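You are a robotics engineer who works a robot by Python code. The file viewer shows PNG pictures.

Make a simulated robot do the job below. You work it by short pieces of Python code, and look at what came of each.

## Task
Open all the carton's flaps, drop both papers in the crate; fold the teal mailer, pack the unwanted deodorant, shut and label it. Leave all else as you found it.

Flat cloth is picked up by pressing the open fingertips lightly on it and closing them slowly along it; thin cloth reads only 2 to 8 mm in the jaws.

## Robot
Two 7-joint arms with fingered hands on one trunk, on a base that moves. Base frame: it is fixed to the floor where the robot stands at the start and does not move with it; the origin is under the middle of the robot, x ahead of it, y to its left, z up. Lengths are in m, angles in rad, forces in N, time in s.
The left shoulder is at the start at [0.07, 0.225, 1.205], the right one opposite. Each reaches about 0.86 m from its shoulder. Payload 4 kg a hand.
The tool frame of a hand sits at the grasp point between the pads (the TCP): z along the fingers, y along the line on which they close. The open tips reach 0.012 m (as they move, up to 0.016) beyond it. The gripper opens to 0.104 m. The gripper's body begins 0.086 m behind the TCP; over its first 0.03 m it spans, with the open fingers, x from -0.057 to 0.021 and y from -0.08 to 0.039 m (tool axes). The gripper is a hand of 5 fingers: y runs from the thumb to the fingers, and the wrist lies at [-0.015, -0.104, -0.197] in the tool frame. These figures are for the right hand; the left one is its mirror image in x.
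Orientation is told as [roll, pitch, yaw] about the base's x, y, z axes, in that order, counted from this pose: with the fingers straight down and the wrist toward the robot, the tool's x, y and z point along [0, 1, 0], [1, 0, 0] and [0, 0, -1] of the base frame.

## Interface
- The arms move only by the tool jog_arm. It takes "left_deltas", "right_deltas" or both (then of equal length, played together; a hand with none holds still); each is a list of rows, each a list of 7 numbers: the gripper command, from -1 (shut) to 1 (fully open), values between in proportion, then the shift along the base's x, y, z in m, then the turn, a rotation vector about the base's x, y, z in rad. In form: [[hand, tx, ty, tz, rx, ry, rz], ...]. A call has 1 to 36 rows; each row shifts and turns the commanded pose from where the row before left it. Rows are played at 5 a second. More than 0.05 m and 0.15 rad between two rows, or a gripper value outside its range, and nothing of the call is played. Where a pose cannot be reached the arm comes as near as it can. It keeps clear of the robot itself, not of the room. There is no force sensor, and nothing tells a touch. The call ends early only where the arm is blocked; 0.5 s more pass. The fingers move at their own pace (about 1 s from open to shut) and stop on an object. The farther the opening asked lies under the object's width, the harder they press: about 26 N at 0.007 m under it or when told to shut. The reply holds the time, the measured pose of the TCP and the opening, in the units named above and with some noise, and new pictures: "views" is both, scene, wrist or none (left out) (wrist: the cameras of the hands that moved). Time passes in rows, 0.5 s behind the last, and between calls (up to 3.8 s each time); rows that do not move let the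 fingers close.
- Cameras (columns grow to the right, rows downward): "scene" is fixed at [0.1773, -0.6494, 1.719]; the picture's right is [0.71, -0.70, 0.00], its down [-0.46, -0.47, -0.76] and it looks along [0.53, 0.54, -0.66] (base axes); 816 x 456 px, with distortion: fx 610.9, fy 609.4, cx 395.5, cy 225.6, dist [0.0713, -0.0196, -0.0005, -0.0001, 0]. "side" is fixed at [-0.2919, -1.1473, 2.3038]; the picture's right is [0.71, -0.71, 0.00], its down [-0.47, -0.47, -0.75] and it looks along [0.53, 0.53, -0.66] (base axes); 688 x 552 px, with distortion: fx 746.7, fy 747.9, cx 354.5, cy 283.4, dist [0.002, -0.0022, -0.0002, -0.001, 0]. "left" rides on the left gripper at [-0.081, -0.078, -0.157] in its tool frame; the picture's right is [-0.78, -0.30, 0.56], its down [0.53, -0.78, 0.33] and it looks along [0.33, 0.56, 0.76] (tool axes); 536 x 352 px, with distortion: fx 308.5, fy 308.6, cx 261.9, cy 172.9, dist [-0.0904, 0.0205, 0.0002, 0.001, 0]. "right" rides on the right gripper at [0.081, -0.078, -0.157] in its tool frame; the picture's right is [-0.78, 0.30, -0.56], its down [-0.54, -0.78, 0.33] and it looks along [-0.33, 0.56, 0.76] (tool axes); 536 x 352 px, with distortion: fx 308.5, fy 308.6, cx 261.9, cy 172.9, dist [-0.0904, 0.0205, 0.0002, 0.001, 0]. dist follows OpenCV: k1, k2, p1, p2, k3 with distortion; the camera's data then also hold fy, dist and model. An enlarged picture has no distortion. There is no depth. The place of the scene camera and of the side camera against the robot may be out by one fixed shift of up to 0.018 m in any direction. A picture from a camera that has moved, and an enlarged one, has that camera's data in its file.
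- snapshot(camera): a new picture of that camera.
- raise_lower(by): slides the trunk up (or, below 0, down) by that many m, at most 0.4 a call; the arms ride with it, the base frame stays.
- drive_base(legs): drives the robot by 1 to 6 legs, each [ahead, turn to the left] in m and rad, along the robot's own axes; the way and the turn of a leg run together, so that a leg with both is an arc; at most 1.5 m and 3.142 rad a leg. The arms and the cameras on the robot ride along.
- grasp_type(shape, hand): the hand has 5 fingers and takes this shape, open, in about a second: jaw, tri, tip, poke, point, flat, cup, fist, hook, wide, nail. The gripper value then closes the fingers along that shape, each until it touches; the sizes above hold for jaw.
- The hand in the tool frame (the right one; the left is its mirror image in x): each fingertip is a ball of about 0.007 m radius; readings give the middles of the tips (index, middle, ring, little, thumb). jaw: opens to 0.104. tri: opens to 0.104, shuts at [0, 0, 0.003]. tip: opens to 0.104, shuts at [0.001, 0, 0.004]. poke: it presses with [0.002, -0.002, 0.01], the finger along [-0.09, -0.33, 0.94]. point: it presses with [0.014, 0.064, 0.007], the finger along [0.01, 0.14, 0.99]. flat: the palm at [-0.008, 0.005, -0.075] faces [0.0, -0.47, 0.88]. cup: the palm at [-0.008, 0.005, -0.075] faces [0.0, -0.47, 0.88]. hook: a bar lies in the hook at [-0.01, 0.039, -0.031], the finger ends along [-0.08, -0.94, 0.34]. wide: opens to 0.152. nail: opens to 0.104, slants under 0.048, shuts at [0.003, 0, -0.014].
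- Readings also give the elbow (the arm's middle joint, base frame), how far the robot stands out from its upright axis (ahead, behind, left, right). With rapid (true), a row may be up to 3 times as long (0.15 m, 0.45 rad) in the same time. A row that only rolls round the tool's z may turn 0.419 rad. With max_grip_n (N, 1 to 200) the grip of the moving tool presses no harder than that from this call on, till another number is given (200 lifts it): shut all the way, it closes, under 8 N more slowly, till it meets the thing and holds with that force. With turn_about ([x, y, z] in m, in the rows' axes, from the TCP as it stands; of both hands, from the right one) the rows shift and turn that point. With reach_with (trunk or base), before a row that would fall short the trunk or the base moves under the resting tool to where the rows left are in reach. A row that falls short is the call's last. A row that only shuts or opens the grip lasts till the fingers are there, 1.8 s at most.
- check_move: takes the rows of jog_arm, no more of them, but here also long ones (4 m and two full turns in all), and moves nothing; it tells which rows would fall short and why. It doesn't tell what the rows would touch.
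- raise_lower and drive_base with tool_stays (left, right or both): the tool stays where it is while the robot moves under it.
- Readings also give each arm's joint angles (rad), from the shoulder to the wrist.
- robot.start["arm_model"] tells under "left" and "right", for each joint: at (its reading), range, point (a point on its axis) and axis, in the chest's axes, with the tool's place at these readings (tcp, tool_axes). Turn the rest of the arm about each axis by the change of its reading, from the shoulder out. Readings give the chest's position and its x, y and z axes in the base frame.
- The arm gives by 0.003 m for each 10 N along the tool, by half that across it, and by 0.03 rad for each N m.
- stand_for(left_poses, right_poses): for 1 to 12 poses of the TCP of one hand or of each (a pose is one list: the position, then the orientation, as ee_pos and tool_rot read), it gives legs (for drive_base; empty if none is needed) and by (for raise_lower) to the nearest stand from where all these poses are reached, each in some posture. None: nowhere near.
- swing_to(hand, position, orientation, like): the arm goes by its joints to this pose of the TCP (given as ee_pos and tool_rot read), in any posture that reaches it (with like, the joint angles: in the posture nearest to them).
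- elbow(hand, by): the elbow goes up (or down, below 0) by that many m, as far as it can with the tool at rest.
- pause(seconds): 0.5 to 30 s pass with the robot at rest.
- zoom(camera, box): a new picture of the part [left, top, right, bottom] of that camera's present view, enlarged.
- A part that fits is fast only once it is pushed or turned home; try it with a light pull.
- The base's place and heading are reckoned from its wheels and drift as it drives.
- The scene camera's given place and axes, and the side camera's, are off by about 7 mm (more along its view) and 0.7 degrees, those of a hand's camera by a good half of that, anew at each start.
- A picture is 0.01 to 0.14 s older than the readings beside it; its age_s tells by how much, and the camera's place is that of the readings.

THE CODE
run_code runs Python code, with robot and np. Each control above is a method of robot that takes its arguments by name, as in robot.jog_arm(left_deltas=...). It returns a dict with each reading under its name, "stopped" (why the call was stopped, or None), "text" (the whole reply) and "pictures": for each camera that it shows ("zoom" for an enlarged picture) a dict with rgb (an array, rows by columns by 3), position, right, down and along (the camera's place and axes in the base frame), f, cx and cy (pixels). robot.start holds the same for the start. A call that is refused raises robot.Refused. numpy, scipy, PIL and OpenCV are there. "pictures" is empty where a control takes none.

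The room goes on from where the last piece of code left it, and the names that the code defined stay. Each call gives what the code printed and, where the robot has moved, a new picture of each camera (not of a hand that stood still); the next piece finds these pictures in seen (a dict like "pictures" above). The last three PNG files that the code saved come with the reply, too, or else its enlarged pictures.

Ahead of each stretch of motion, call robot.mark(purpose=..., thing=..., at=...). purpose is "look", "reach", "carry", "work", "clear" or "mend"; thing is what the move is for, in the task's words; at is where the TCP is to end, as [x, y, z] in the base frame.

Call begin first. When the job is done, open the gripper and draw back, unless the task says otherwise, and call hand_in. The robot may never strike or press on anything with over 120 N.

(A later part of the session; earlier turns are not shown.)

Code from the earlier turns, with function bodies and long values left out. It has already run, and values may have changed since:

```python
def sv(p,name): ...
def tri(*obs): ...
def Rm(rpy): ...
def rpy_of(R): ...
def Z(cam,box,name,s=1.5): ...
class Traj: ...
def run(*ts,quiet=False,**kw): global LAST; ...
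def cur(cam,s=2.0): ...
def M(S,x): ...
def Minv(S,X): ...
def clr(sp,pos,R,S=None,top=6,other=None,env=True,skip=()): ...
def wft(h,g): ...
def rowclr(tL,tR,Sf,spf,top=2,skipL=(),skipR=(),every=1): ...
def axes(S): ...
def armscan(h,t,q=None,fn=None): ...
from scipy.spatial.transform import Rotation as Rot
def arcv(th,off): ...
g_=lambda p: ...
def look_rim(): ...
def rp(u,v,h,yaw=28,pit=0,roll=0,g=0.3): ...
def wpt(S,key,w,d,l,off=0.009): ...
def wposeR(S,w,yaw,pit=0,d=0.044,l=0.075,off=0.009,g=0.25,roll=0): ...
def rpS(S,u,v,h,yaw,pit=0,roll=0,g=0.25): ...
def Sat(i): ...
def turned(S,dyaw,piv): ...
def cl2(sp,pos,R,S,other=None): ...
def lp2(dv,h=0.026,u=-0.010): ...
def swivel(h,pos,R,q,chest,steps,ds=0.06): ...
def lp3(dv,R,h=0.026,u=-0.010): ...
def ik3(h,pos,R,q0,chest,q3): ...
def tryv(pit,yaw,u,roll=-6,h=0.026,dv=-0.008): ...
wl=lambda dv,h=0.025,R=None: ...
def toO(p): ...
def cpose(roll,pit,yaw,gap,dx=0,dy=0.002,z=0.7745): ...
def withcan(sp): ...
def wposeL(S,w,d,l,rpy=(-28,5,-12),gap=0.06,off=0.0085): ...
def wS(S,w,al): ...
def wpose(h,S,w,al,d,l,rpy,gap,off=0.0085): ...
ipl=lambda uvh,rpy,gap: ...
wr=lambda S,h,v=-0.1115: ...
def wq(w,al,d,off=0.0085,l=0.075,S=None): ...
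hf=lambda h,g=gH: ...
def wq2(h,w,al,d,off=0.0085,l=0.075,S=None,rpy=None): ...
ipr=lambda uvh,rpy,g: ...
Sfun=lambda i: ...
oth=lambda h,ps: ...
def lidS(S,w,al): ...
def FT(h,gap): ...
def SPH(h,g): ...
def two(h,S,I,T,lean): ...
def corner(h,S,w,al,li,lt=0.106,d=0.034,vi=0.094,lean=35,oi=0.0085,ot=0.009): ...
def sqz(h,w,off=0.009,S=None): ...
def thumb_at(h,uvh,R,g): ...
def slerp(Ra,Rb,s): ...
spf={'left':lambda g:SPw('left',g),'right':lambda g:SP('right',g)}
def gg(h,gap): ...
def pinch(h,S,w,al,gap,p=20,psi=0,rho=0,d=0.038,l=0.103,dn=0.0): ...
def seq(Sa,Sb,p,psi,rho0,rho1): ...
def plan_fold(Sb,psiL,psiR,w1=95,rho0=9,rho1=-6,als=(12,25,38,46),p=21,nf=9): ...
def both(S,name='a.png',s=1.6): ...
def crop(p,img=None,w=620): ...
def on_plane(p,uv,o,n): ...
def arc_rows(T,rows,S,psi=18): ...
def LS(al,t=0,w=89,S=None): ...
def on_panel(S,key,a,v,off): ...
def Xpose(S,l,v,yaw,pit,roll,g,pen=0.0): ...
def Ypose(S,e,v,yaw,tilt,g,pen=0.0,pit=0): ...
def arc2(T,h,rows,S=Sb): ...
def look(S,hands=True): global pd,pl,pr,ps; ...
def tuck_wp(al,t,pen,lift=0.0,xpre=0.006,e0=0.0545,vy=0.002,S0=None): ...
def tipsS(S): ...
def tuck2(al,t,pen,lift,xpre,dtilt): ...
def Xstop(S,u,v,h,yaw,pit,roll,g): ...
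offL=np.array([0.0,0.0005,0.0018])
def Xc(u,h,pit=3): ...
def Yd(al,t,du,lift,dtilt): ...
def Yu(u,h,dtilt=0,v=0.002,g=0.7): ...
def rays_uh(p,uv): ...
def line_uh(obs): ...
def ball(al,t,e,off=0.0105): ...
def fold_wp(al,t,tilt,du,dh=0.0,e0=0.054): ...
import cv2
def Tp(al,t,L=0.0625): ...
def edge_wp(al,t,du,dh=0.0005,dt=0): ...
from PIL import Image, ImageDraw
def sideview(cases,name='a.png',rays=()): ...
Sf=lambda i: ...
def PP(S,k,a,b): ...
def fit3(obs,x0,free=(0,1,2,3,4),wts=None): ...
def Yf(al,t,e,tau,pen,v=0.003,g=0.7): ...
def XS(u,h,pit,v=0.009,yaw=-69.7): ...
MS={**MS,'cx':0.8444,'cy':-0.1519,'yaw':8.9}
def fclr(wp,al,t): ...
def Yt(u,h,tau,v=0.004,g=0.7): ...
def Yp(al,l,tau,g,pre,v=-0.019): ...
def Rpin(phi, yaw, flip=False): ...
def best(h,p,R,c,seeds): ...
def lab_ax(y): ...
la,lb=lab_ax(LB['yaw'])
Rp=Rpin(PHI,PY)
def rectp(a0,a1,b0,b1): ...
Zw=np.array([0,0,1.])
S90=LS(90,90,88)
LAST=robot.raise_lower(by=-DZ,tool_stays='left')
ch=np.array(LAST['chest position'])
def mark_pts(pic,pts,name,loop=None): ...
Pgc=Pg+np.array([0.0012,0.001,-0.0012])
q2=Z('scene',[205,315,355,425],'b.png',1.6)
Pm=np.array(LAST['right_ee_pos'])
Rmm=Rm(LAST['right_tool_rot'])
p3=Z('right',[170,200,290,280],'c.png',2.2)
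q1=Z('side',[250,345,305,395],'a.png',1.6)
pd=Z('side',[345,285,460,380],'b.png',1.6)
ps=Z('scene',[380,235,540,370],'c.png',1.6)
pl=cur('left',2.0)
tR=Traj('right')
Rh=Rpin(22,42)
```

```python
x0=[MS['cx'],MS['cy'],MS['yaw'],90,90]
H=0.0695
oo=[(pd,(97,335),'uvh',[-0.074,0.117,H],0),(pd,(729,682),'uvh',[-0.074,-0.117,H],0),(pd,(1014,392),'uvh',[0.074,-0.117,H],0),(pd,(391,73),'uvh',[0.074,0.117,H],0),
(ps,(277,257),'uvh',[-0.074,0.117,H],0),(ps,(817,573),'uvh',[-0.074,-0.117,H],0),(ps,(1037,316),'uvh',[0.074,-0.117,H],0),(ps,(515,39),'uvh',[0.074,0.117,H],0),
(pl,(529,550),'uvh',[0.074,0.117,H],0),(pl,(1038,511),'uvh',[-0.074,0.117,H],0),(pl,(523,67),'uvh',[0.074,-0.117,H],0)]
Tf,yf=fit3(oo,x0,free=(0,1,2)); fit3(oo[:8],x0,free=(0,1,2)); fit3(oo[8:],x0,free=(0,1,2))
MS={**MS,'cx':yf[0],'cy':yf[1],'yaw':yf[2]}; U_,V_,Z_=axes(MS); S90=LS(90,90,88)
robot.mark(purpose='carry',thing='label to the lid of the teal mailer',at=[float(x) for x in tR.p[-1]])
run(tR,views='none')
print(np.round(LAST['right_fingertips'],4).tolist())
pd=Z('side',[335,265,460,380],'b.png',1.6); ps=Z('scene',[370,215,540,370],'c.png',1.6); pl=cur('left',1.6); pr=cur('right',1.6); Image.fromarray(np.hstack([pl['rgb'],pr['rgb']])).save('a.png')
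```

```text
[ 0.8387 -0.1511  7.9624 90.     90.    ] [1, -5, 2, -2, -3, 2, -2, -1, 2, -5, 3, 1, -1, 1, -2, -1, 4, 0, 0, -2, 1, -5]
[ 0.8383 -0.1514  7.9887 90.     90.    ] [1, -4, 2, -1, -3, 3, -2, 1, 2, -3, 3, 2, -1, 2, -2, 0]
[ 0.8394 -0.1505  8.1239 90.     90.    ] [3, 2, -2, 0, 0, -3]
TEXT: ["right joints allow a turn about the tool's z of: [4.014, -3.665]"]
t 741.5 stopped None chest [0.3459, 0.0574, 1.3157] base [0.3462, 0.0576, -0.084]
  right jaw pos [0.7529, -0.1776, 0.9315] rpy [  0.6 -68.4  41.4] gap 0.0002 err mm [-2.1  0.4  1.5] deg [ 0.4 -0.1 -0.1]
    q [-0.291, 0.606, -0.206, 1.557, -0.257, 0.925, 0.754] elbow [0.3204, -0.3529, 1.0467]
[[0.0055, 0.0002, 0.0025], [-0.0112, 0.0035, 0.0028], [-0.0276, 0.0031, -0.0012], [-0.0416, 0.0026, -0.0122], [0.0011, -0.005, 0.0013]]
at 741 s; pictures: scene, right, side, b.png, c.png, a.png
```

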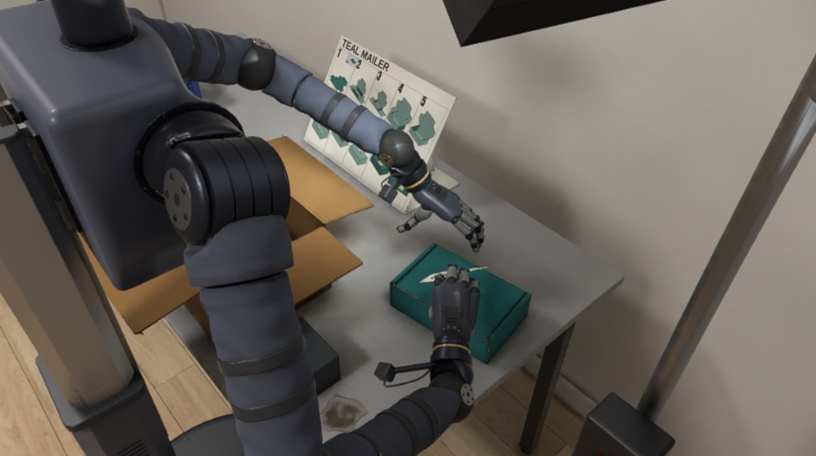

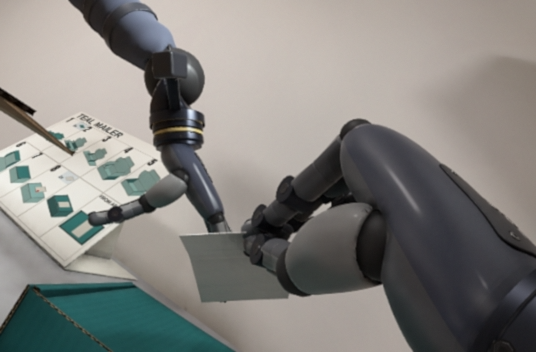

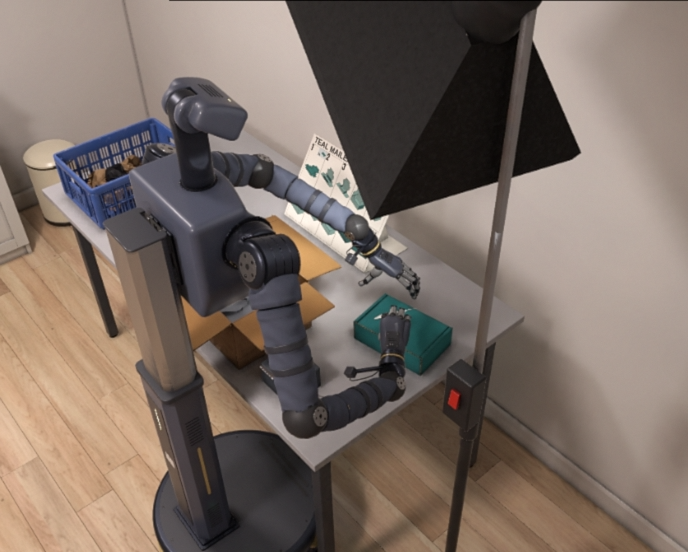

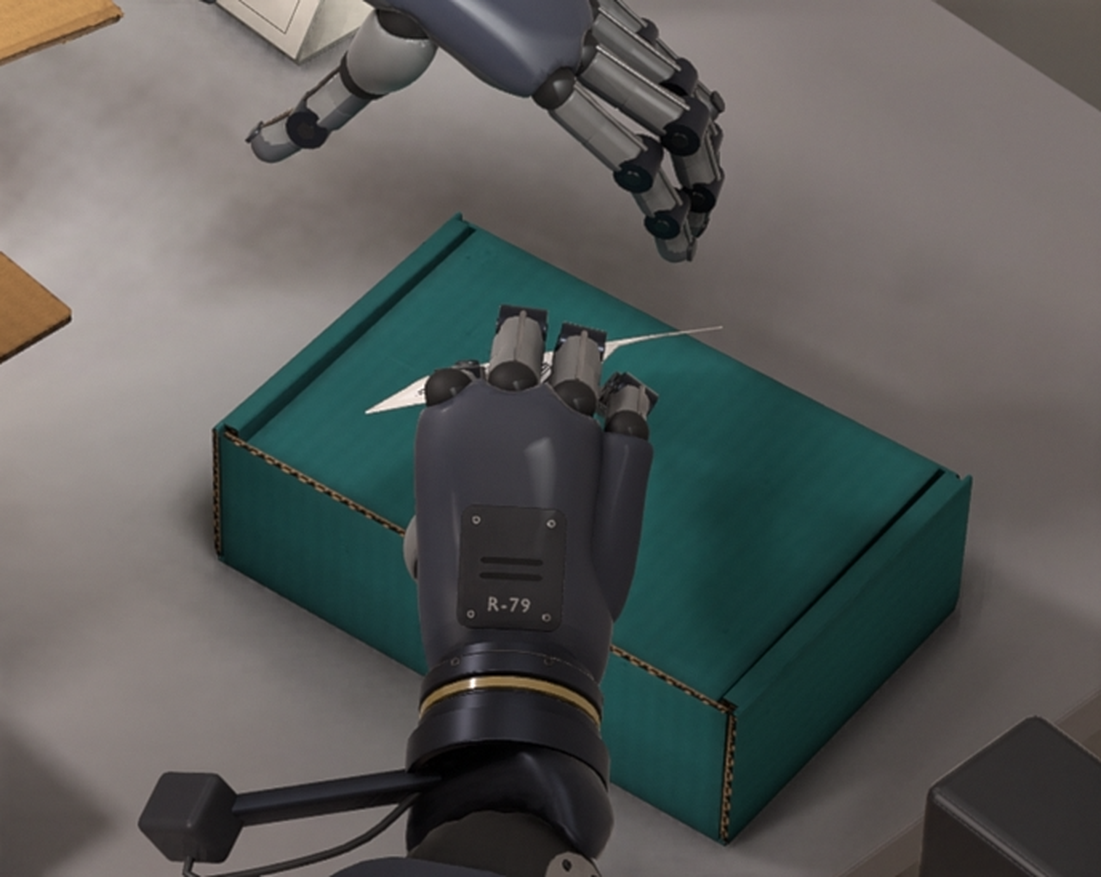

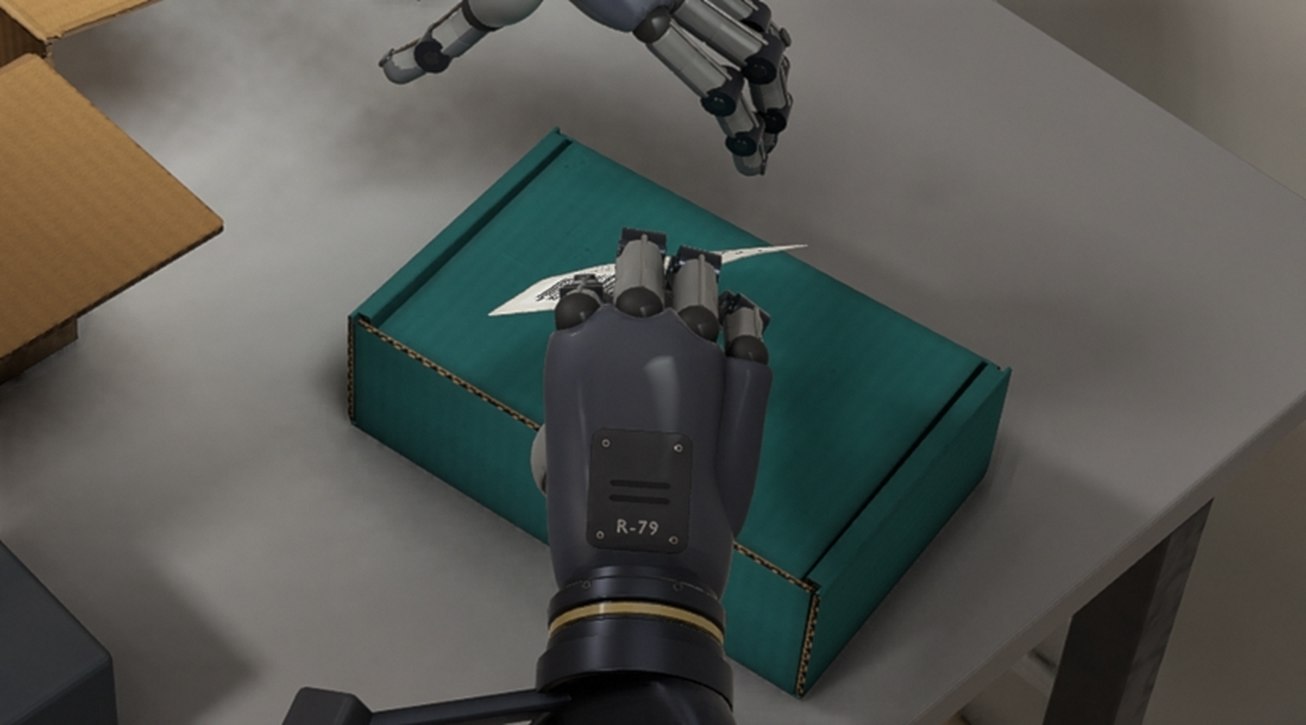

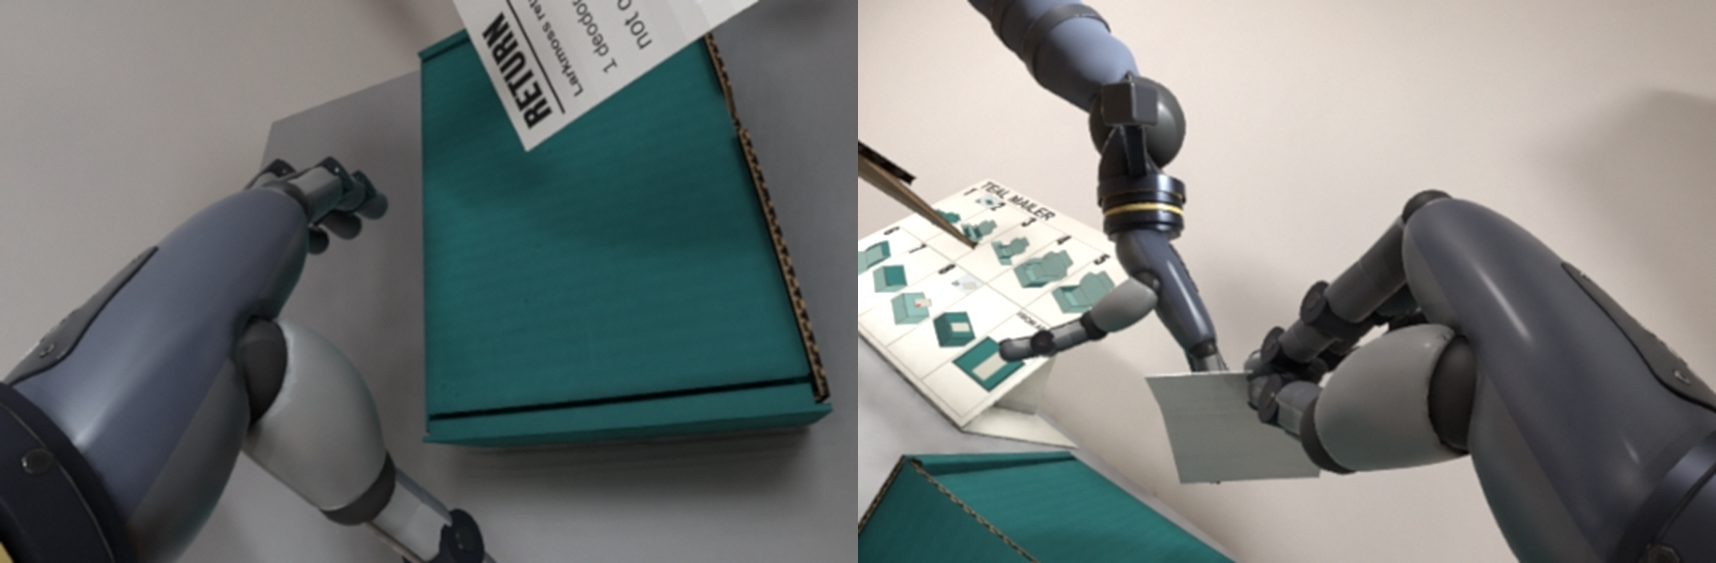

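```python
Pm=np.array(LAST['right_ee_pos']); Rmm=Rm(LAST['right_tool_rot']); LC={}
for nm,o in (('nL',((pd,(365,413)),(ps,(488,316)),(pr,(1147-858,377)))),('fL',((pl,(527,151)),(pr,(1181-858,484)))),('fR',((pd,(722,327)),(ps,(808,245)),(pr,(1320-858,476))))):
    X,e=tri(*o); LC[nm]=X; print(nm,'uvh',np.round(Minv(MS,X),4),'tool',np.round(Rmm.T@(X-Pm),4),e)
print('tcp',np.round(Minv(MS,Pm),4))
a_=LC['fL']-LC['nL']; b_=LC['fL']-LC['fR']; print(np.linalg.norm(a_),np.linalg.norm(b_),np.degrees(np.arccos(a_@b_/np.linalg.norm(a_)/np.linalg.norm(b_))))
n_=np.cross(a_,b_); n_/=np.linalg.norm(n_); print('normal world',np.round(n_,3),'tool',np.round(Rmm.T@n_,3))
p3=Z('right',[10,165,135,265],'a.png',2.2)
p4=Z('right',[170,200,300,310],'b.png',2.0)
p5=Z('scene',[330,130,430,215],'c.png',1.6)
```

```text
nL uvh [-0.1032  0.0255  0.1536] tool [ 0.0411 -0.0211  0.0193] [0.0003, 0.0009, 0.0007]
fL uvh [0.0007 0.0159 0.1064] tool [-0.025  -0.0349  0.1118] [0.0008, 0.0008]
fR uvh [ 0.0138 -0.0459  0.1465] tool [-0.0835 -0.0061  0.075 ] [0.0018, 0.0004, 0.0016]
tcp [-0.0886 -0.0144  0.1802]
0.11454596956343774 0.07482526507633895 90.3959825332146
normal world [0.304 0.607 0.734] tool [0.251 0.915 0.317]
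at 741 s; pictures: a.png, b.png, c.png
```

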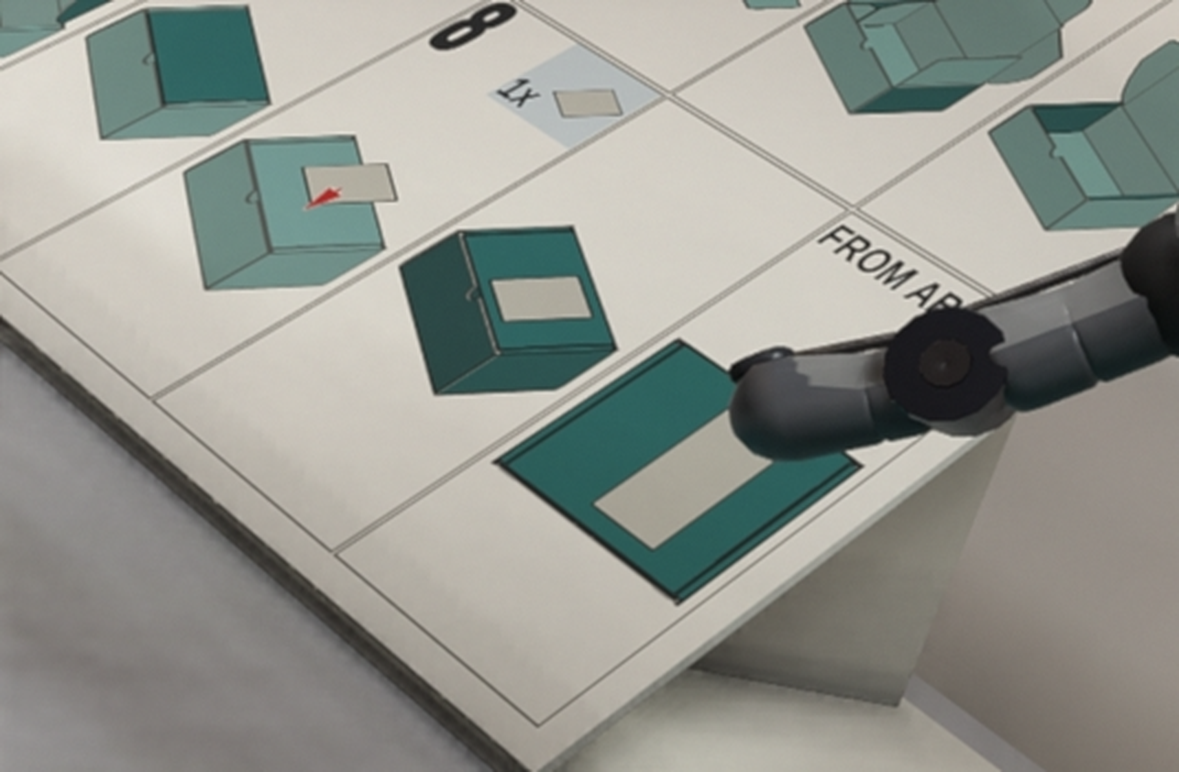

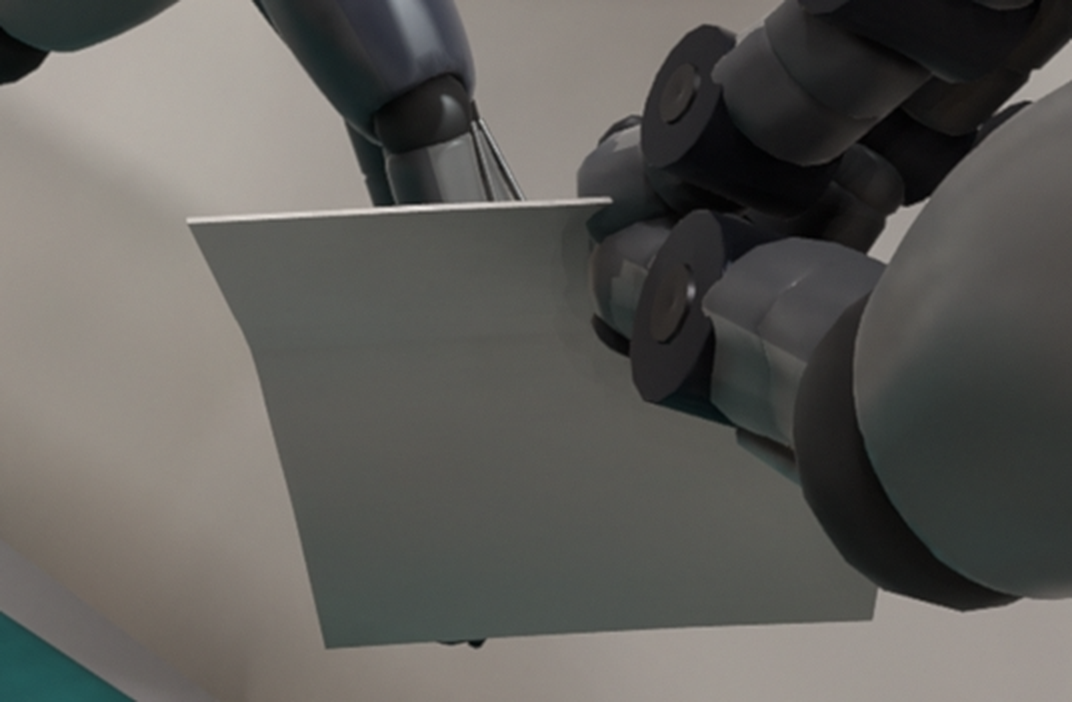

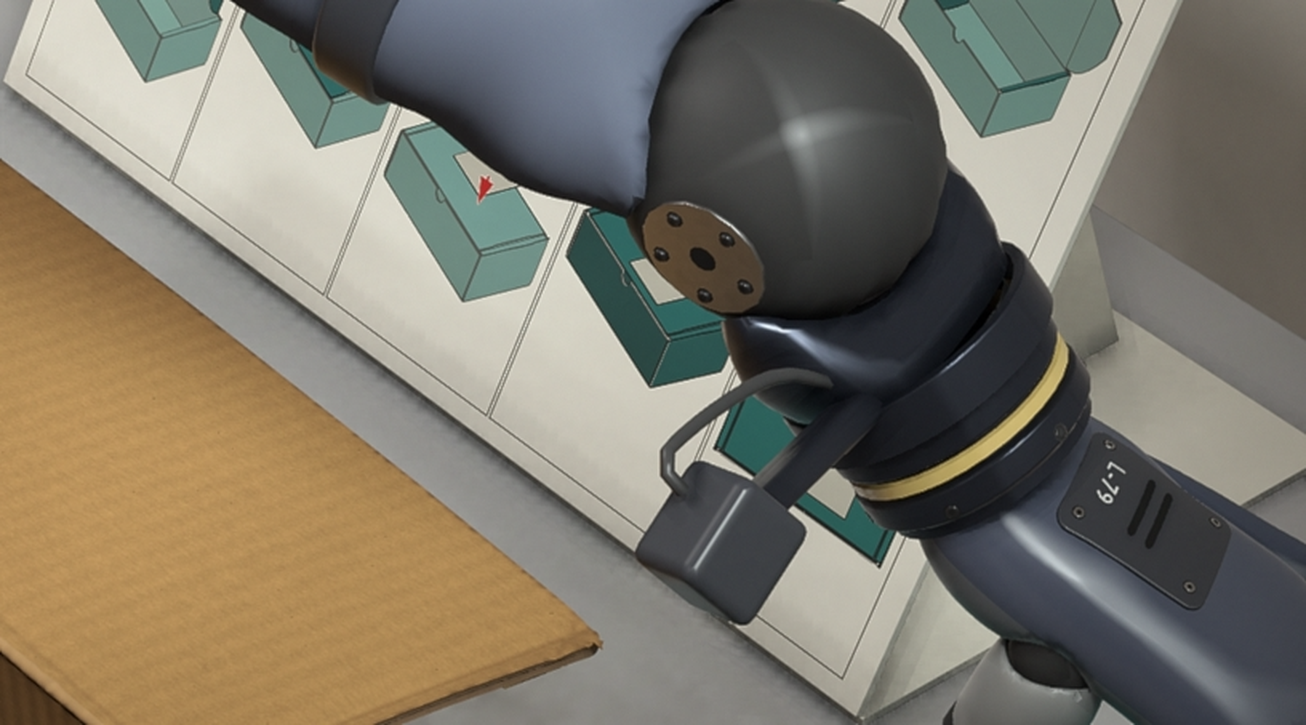

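```python
B4=np.float32([[-0.074,0.117],[-0.074,-0.117],[0.074,-0.117],[0.074,0.117]])
Hh=cv2.getPerspectiveTransform(np.float32([[494,462],[678,604],[862,466],[679,339]]),B4); print(np.round(cv2.perspectiveTransform(np.float32([[[593,504],[654,550],[727,411],[773,462]]]),Hh),4).tolist())
Hh=cv2.getPerspectiveTransform(np.float32([[462,231],[497,354],[617,349],[573,226]]),B4); print(np.round(cv2.perspectiveTransform(np.float32([[[491,280],[503,322],[592,317],[577,276]]]),Hh),4).tolist())
LT={k:Rmm.T@(v-Pm) for k,v in LC.items()}; LT['nR']=LT['nL']+LT['fR']-LT['fL']; print(np.round(LT['nR'],4))
aT=(LT['fL']-LT['nL']); aT/=np.linalg.norm(aT); bT=LT['fL']-LT['fR']; bT-=aT*(bT@aT); bT/=np.linalg.norm(bT); nT=np.cross(aT,bT)
FT=np.column_stack([aT,bT,nT])
for k,f in zip(('idx','mid','ring','lit','th'),LAST['right_fingertips']): print(k,np.round(FT.T@(np.array(f)-LT['nL']),4))
print('wrist',np.round(FT.T@(np.array([-0.015,-0.104,-0.197])-LT['nL']),4),'cam',np.round(FT.T@(np.array([0.081,-0.078,-0.157])-LT['nL']),4))
```

```text
[[[-0.05620000138878822, 0.01769999973475933], [-0.0560000017285347, -0.058800000697374344], [0.050599999725818634, 0.017100000753998756], [0.039799999445676804, -0.057500001043081284]]]
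[[[-0.05469999834895134, 0.018200000748038292], [-0.0551999993622303, -0.06069999933242798], [0.05719999969005585, -0.05849999934434891], [0.05640000104904175, 0.018699999898672104]]]
[-0.0173  0.0077 -0.0175]
idx [ 0.0044 -0.0442  0.0052]
mid [ 0.0139 -0.0583  0.0041]
ring [ 0.0202 -0.0729 -0.0016]
lit [ 0.0194 -0.0891 -0.0091]
th [ 0.0066 -0.0462 -0.001 ]
wrist [-0.1323 -0.1193 -0.1584] cam [-0.1585 -0.0348 -0.0978]
at 741 s; pictures: none, as the robot has not moved
```

```python
def Rlay(beta):
    b=np.radians(beta); a=U_*np.cos(b)-Z_*np.sin(b); return np.column_stack([a,V_,np.cross(a,V_)])@FT.T
fM=(LT['fL']+LT['fR'])/2; print('far mid in label frame rel TCP',np.round(FT.T@fM,4))
VC=-0.020; UF=0.0565
for beta in (36,40,44):
    R=Rlay(beta); vT=VC-(FT.T@fM)[1]
    Pend=M(MS,[UF-0.1035,vT,0.068+0.024])
    print(beta,np.round(np.degrees(rpy_of(R)),1),'wrist',np.round(Pend+R@[-0.015,-0.104,-0.197],3),clr(spf['right'](-1),Pend,R,S90,top=7))
    print('   ',best('right',Pend,R,ch,[np.array(LAST['right_joint angles'])]),[np.round(Minv(MS,Pend+R@np.array(f)),4).tolist() for f in LAST['right_fingertips']])
```

```text
far mid in label frame rel TCP [ 0.1092  0.0123 -0.0028]
36 [ 68.1 -54.2 -33.3] wrist [ 0.602 -0.287  0.794] -0.1 table wrist+ | 4.0 lid lit3- | 6.6 lid thN- | 6.9 lid th2- | 7.1 tuck th2+ | 7.3 F th2+ | 7.9 lid ring3-
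    (0.72, [-0.11, 0.32, -0.24, 1.04, -0.02, 1.06, 0.93], [0.37, -0.27, 1.0]) [[-0.0466, -0.0268, 0.0946], [-0.0395, -0.0409, 0.0881], [-0.0378, -0.0555, 0.0798], [-0.0428, -0.0716, 0.0742], [-0.0485, -0.0288, 0.0883]]
40 [ 63.9 -51.1 -29.9] wrist [ 0.599 -0.287  0.808] 3.5 lid lit3- | 6.4 lid thN- | 7.0 lid ring3- | 8.3 lid litN- | 8.5 lid th2- | 8.5 lid th3- | 8.6 tuck th2+
    (0.75, [-0.15, 0.35, -0.23, 1.14, -0.02, 0.94, 0.95], [0.36, -0.28, 1.01]) [[-0.0464, -0.0268, 0.0946], [-0.0398, -0.0409, 0.0876], [-0.0387, -0.0555, 0.0792], [-0.0441, -0.0716, 0.0739], [-0.0487, -0.0288, 0.0884]]
44 [ 60.2 -47.9 -27.2] wrist [ 0.597 -0.288  0.823] 3.0 lid lit3- | 6.2 lid thN- | 6.3 lid ring3- | 7.2 lid litN- | 8.5 lid ringN- | 8.6 lid th3- | 10.0 lid th2-
    (0.77, [-0.18, 0.37, -0.23, 1.22, -0.03, 0.82, 0.97], [0.35, -0.28, 1.01]) [[-0.0462, -0.0268, 0.0945], [-0.0401, -0.0409, 0.0871], [-0.0396, -0.0555, 0.0786], [-0.0453, -0.0716, 0.0738], [-0.049, -0.0288, 0.0885]]
at 741 s; pictures: none, as the robot has not moved
```

```python
Rl=Rlay(41); offP=np.array([0.002,-0.0005,-0.0015])
P1=M(MS,[UF,VC,0.0695+0.012])-Rl@fM+offP
print(np.round(Minv(MS,P1),4))
tR=Traj('right'); tR.via([(P1,Rl,-1)],v=0.012,w=0.09)
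print(len(tR)); rowclr(None,tR,S90,spf,top=2,every=3)
print([np.round(Minv(MS,p+R@LT['fL']),3).tolist() for p,R in zip(tR.p,tR.R)][::2]); print([np.round(Minv(MS,p+R@LT['fR']),3).tolist() for p,R in zip(tR.p,tR.R)][::2])
robot.mark(purpose='carry',thing='label to the lid of the teal mailer',at=[float(x) for x in P1])
run(tR,views='none')
def lk():
    global pd,ps,pl,pr
    pd=Z('side',[345,275,460,375],'b.png',1.6); ps=Z('scene',[380,225,540,365],'c.png',1.6); pl=cur('left',1.6); pr=cur('right',1.6); Image.fromarray(np.hstack([pl['rgb'],pr['rgb']])).save('a.png')
lk()
```

```text
[-0.0221 -0.033   0.1538]
9
0  || R 
3  || R 
6  || R 
9  || R 
[[0.002, 0.015, 0.104], [0.013, 0.015, 0.099], [0.027, 0.015, 0.092], [0.041, 0.016, 0.086], [0.055, 0.017, 0.081]]
[[0.016, -0.047, 0.145], [0.025, -0.051, 0.132], [0.036, -0.055, 0.115], [0.046, -0.058, 0.099], [0.056, -0.058, 0.083]]
TEXT: ["right joints allow a turn about the tool's z of: [3.665, -4.363]"]
t 743.7 stopped None chest [0.3463, 0.0575, 1.3168] base [0.3462, 0.0576, -0.084]
  right jaw pos [0.8181, -0.1867, 0.9062] rpy [ 63.3 -50.4 -29.5] gap 0.0002 err mm [-3.2  0.1  1.1] deg [ 0.2 -0.2  0. ]
    q [-0.206, 0.393, -0.192, 1.435, -0.04, 0.689, 1.009] elbow [0.3445, -0.2914, 1.0139]
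at 744 s; pictures: scene, right, side, b.png, c.png, a.png
```

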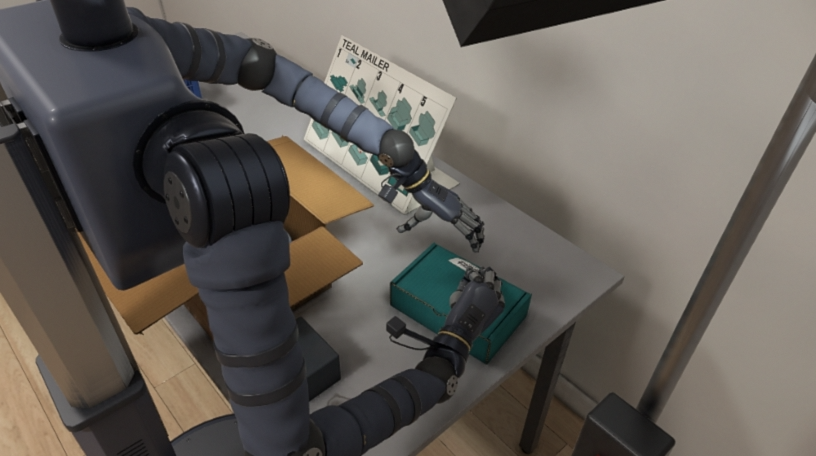

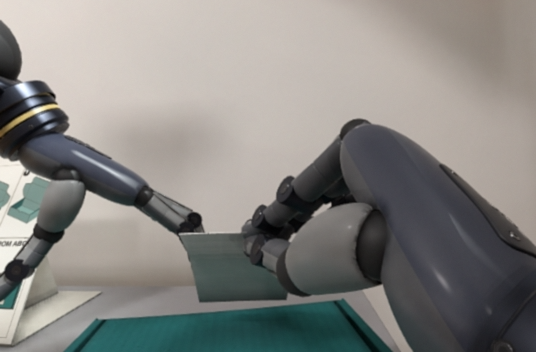

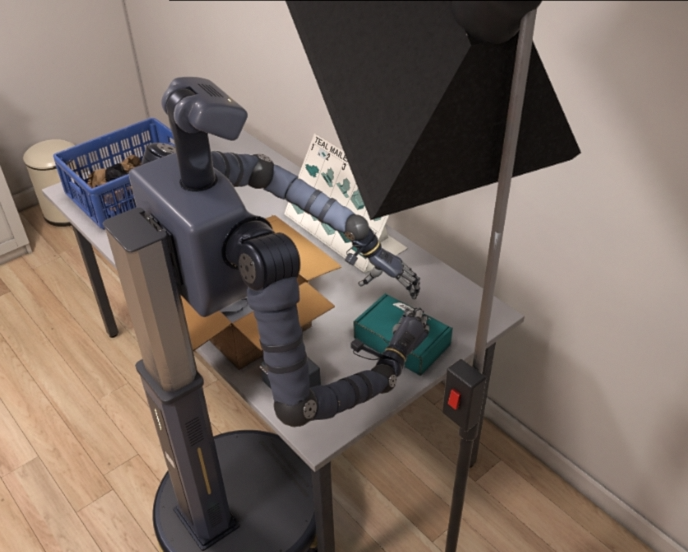

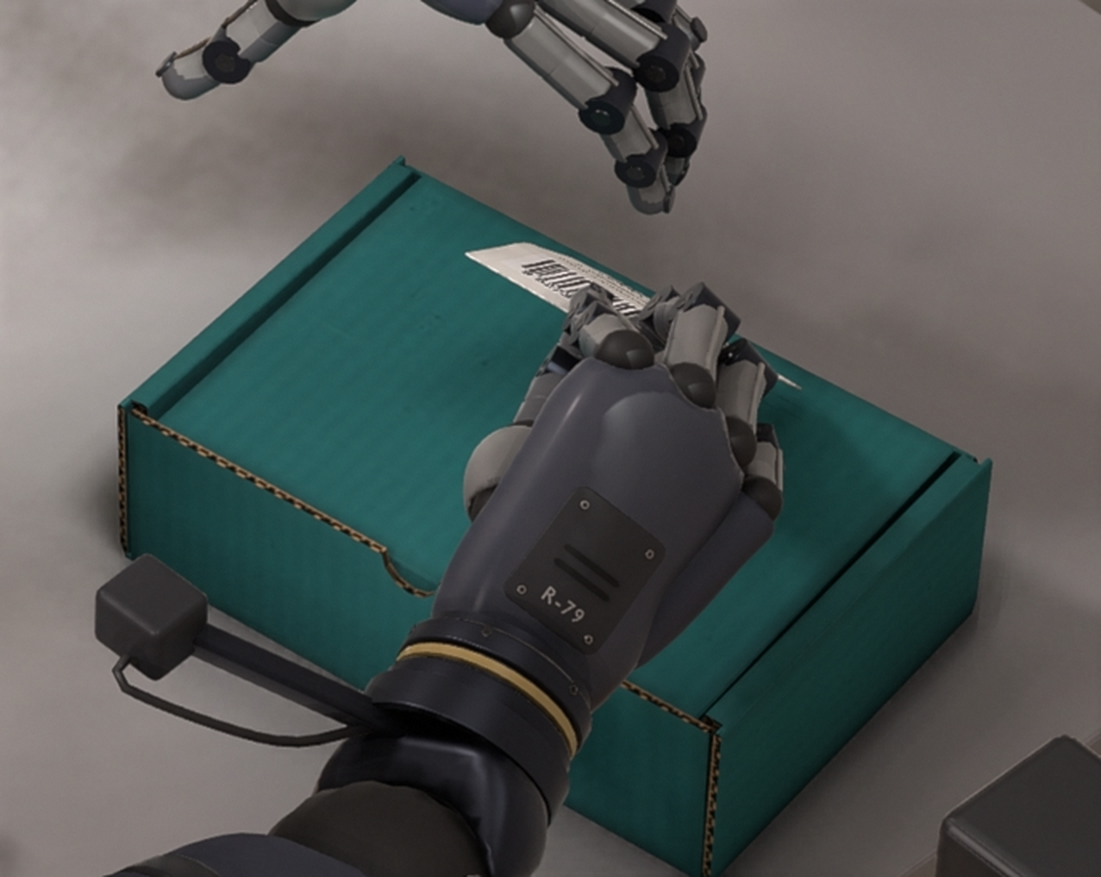

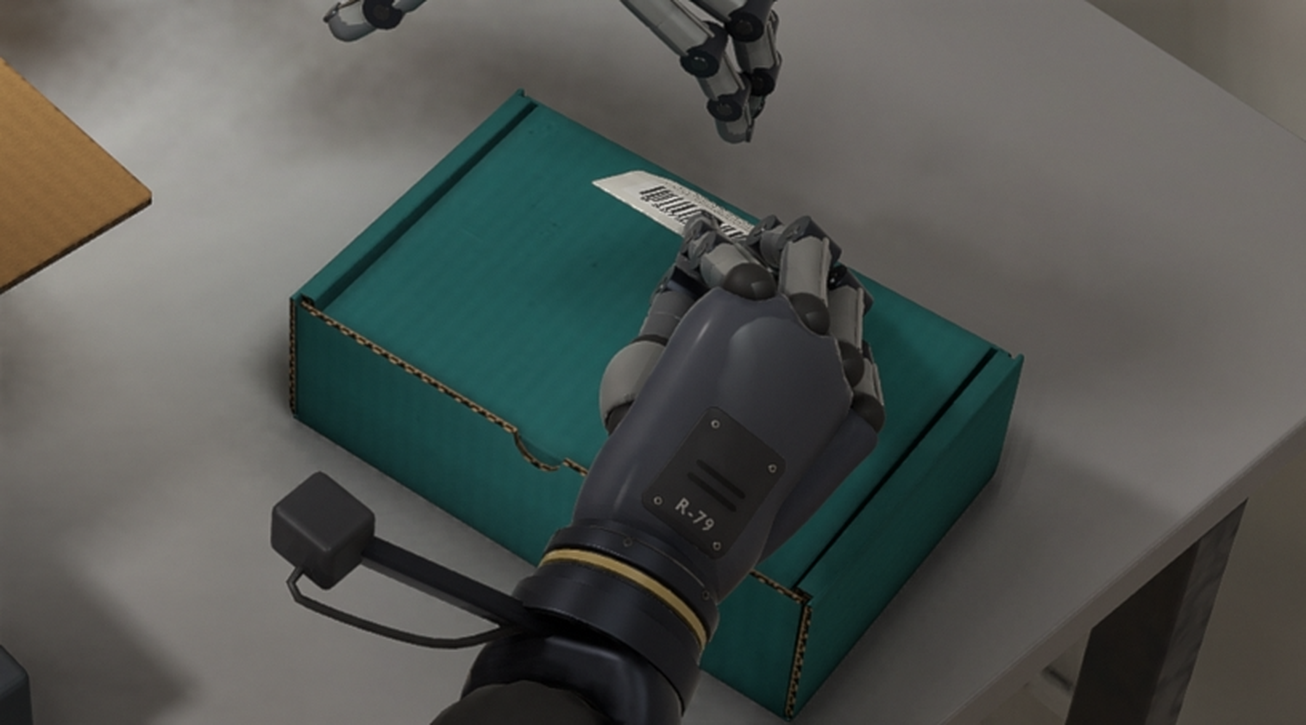

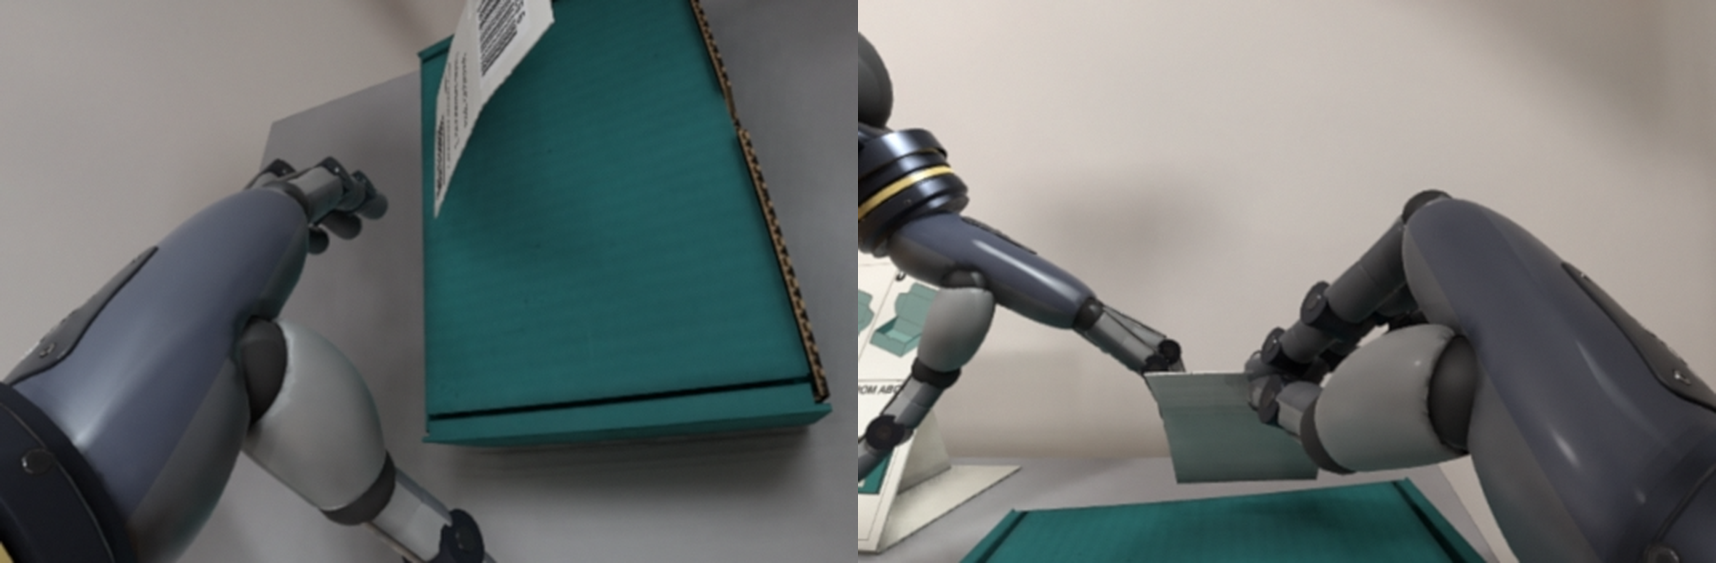

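```python
Pm=np.array(LAST['right_ee_pos']); Rmm=Rm(LAST['right_tool_rot'])
for nm,o in (('nL',((pd,(466,254)),(ps,(593,182)),(pr,(1144-858,374)),(pl,(554,20)))),('fL',((pl,(436,218)),(pr,(1177-858,483)))),('fR',((pd,(800,388)),(pr,(1316-858,479))))):
    X,e=tri(*o); LC[nm]=X; print(nm,'uvh',np.round(Minv(MS,X),4),'tool',np.round(Rmm.T@(X-Pm),4),e)
print('tcp',np.round(Minv(MS,Pm),4),LAST['right_fingertips'])
print('hinge1 L',np.round(Minv(MS,tri((pd,(522,243)),(ps,(638,171)),(pl,(521,58)),(pr,(1160-858,402)))[0]),4))
wL=Xstop(MS,0.028,-0.012,0.0685+0.007,-69,0,0,0.9); print([np.round(Minv(MS,wL[0]+wL[1]@np.array(f)),4).tolist() for f in wft('left',0.9)])
```

```text
nL uvh [-0.0289  0.0159  0.159 ] tool [ 0.0408 -0.0174  0.02  ] [0.0003, 0.0004, 0.0015, 0.001]
fL uvh [0.0557 0.0186 0.0847] tool [-0.0225 -0.033   0.1118] [0.0012, 0.0012]
fR uvh [ 0.0562 -0.0565  0.0794] tool [-0.0839 -0.0076  0.0763] [0.0, 0.0]
tcp [-0.0253 -0.0324  0.1549] [[0.0055, 0.0002, 0.0025], [-0.0112, 0.0035, 0.0028], [-0.0276, 0.0031, -0.0012], [-0.0416, 0.0026, -0.0122], [0.0011, -0.005, 0.0013]]
hinge1 L [-0.0092  0.0117  0.1477]
[[0.028, -0.012, 0.0755], [0.0438, -0.0063, 0.0738], [0.0591, -0.0007, 0.078], [0.0744, 0.0102, 0.0988], [-0.0247, 0.1383, 0.0762]]
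at 744 s; pictures: none, as the robot has not moved
```

```python
Rl2=Rot.from_rotvec(U_*np.radians(-3)).as_matrix()@Rl
offP=np.array([0.001,0,-0.001])
def arc(ang,r,v): a=np.radians(ang); return M(MS,[0.056-r*np.cos(a),v,0.0695+r*np.sin(a)])+offP
tR=Traj('right'); tR.via([(arc(41.5,0.109,-0.032)+[0.002,0,0],Rl2,-1),(arc(33,0.1085,-0.0315),Rl2,-1),(arc(23,0.1075,-0.031),Rl2,-1),(arc(12.3,0.1058,-0.0305),Rl2,-1)],n=11,v=0.006,smooth=0.004)
def XL(u,v,h,pit=5,roll=0):
    w=Xstop(MS,u,v,h,-69,pit,roll,0.9); return (w[0]+offL,w[1],w[2])
tL=Traj('left'); tL.hold(6); tL.via([XL(0.045,-0.005,0.104,3),XL(0.021,-0.021,0.090)],n=6,v=0.01,smooth=0.01)
rowclr(tL,tR,S90,spf,top=3,every=3); print(np.round(Minv(MS,tR.p[-1]),4)); print(armscan('left',tL)[0][-1],armscan('right',tR)[0][-1])
robot.mark(purpose='carry',thing='label: lay it on the lid of the teal mailer',at=[float(x) for x in tR.p[-1]])
run(tL,tR,views='none'); lk()
```

```text
0  L 34.0 B idx3- | 34.0 lid idx3- | 36.3 B idxN- || R 
3  L 34.0 B idx3- | 34.0 lid idx3- | 36.3 B idxN- || R 
6  L 34.0 B idx3- | 34.0 lid idx3- | 36.3 B idxN- || R 33.9 lid lit3- | 34.3 lid thN- | 36.5 lid ring3-
9  L 27.9 lid mid3- | 28.8 lid midN- | 28.9 B midN+ || R 14.4 lid lit3- | 14.8 lid thN- | 17.0 lid ring3-
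12  L 14.1 lid mid3- | 14.7 lid midN- | 15.8 lid idx3- || R 4.6 lid lit3- | 5.0 lid thN- | 7.2 lid ring3-
[-0.0464 -0.0306  0.091 ]
121 233
TEXT: ["left joints allow a turn about the tool's z of: [1.047, -1.396]", "right joints allow a turn about the tool's z of: [4.014, -4.189]"]
t 747.1 stopped None chest [0.3451, 0.0582, 1.317] base [0.3462, 0.0576, -0.084]
  left wide pos [0.8287, -0.0963, 0.8385] rpy [  0.7   4.7 -61.4] gap 0.144 err mm [-0.4 -0.1 -1.3] deg [ 0.1 -0.7 -0.4]
    q [1.038, 0.108, -1.696, 1.265, 0.866, -0.73, 0.408] elbow [0.7182, 0.2662, 1.147]
  right jaw pos [0.7936, -0.1868, 0.8471] rpy [ 59.6 -52.4 -26.5] gap 0.0002 err mm [-3.4  1.   4.8] deg [ 0.2 -0.5  0.1]
    q [-0.18, 0.346, -0.211, 1.201, -0.068, 0.888, 0.929] elbow [0.3504, -0.2751, 1.0085]
at 747 s; pictures: scene, right, left, side, b.png, c.png, a.png
```

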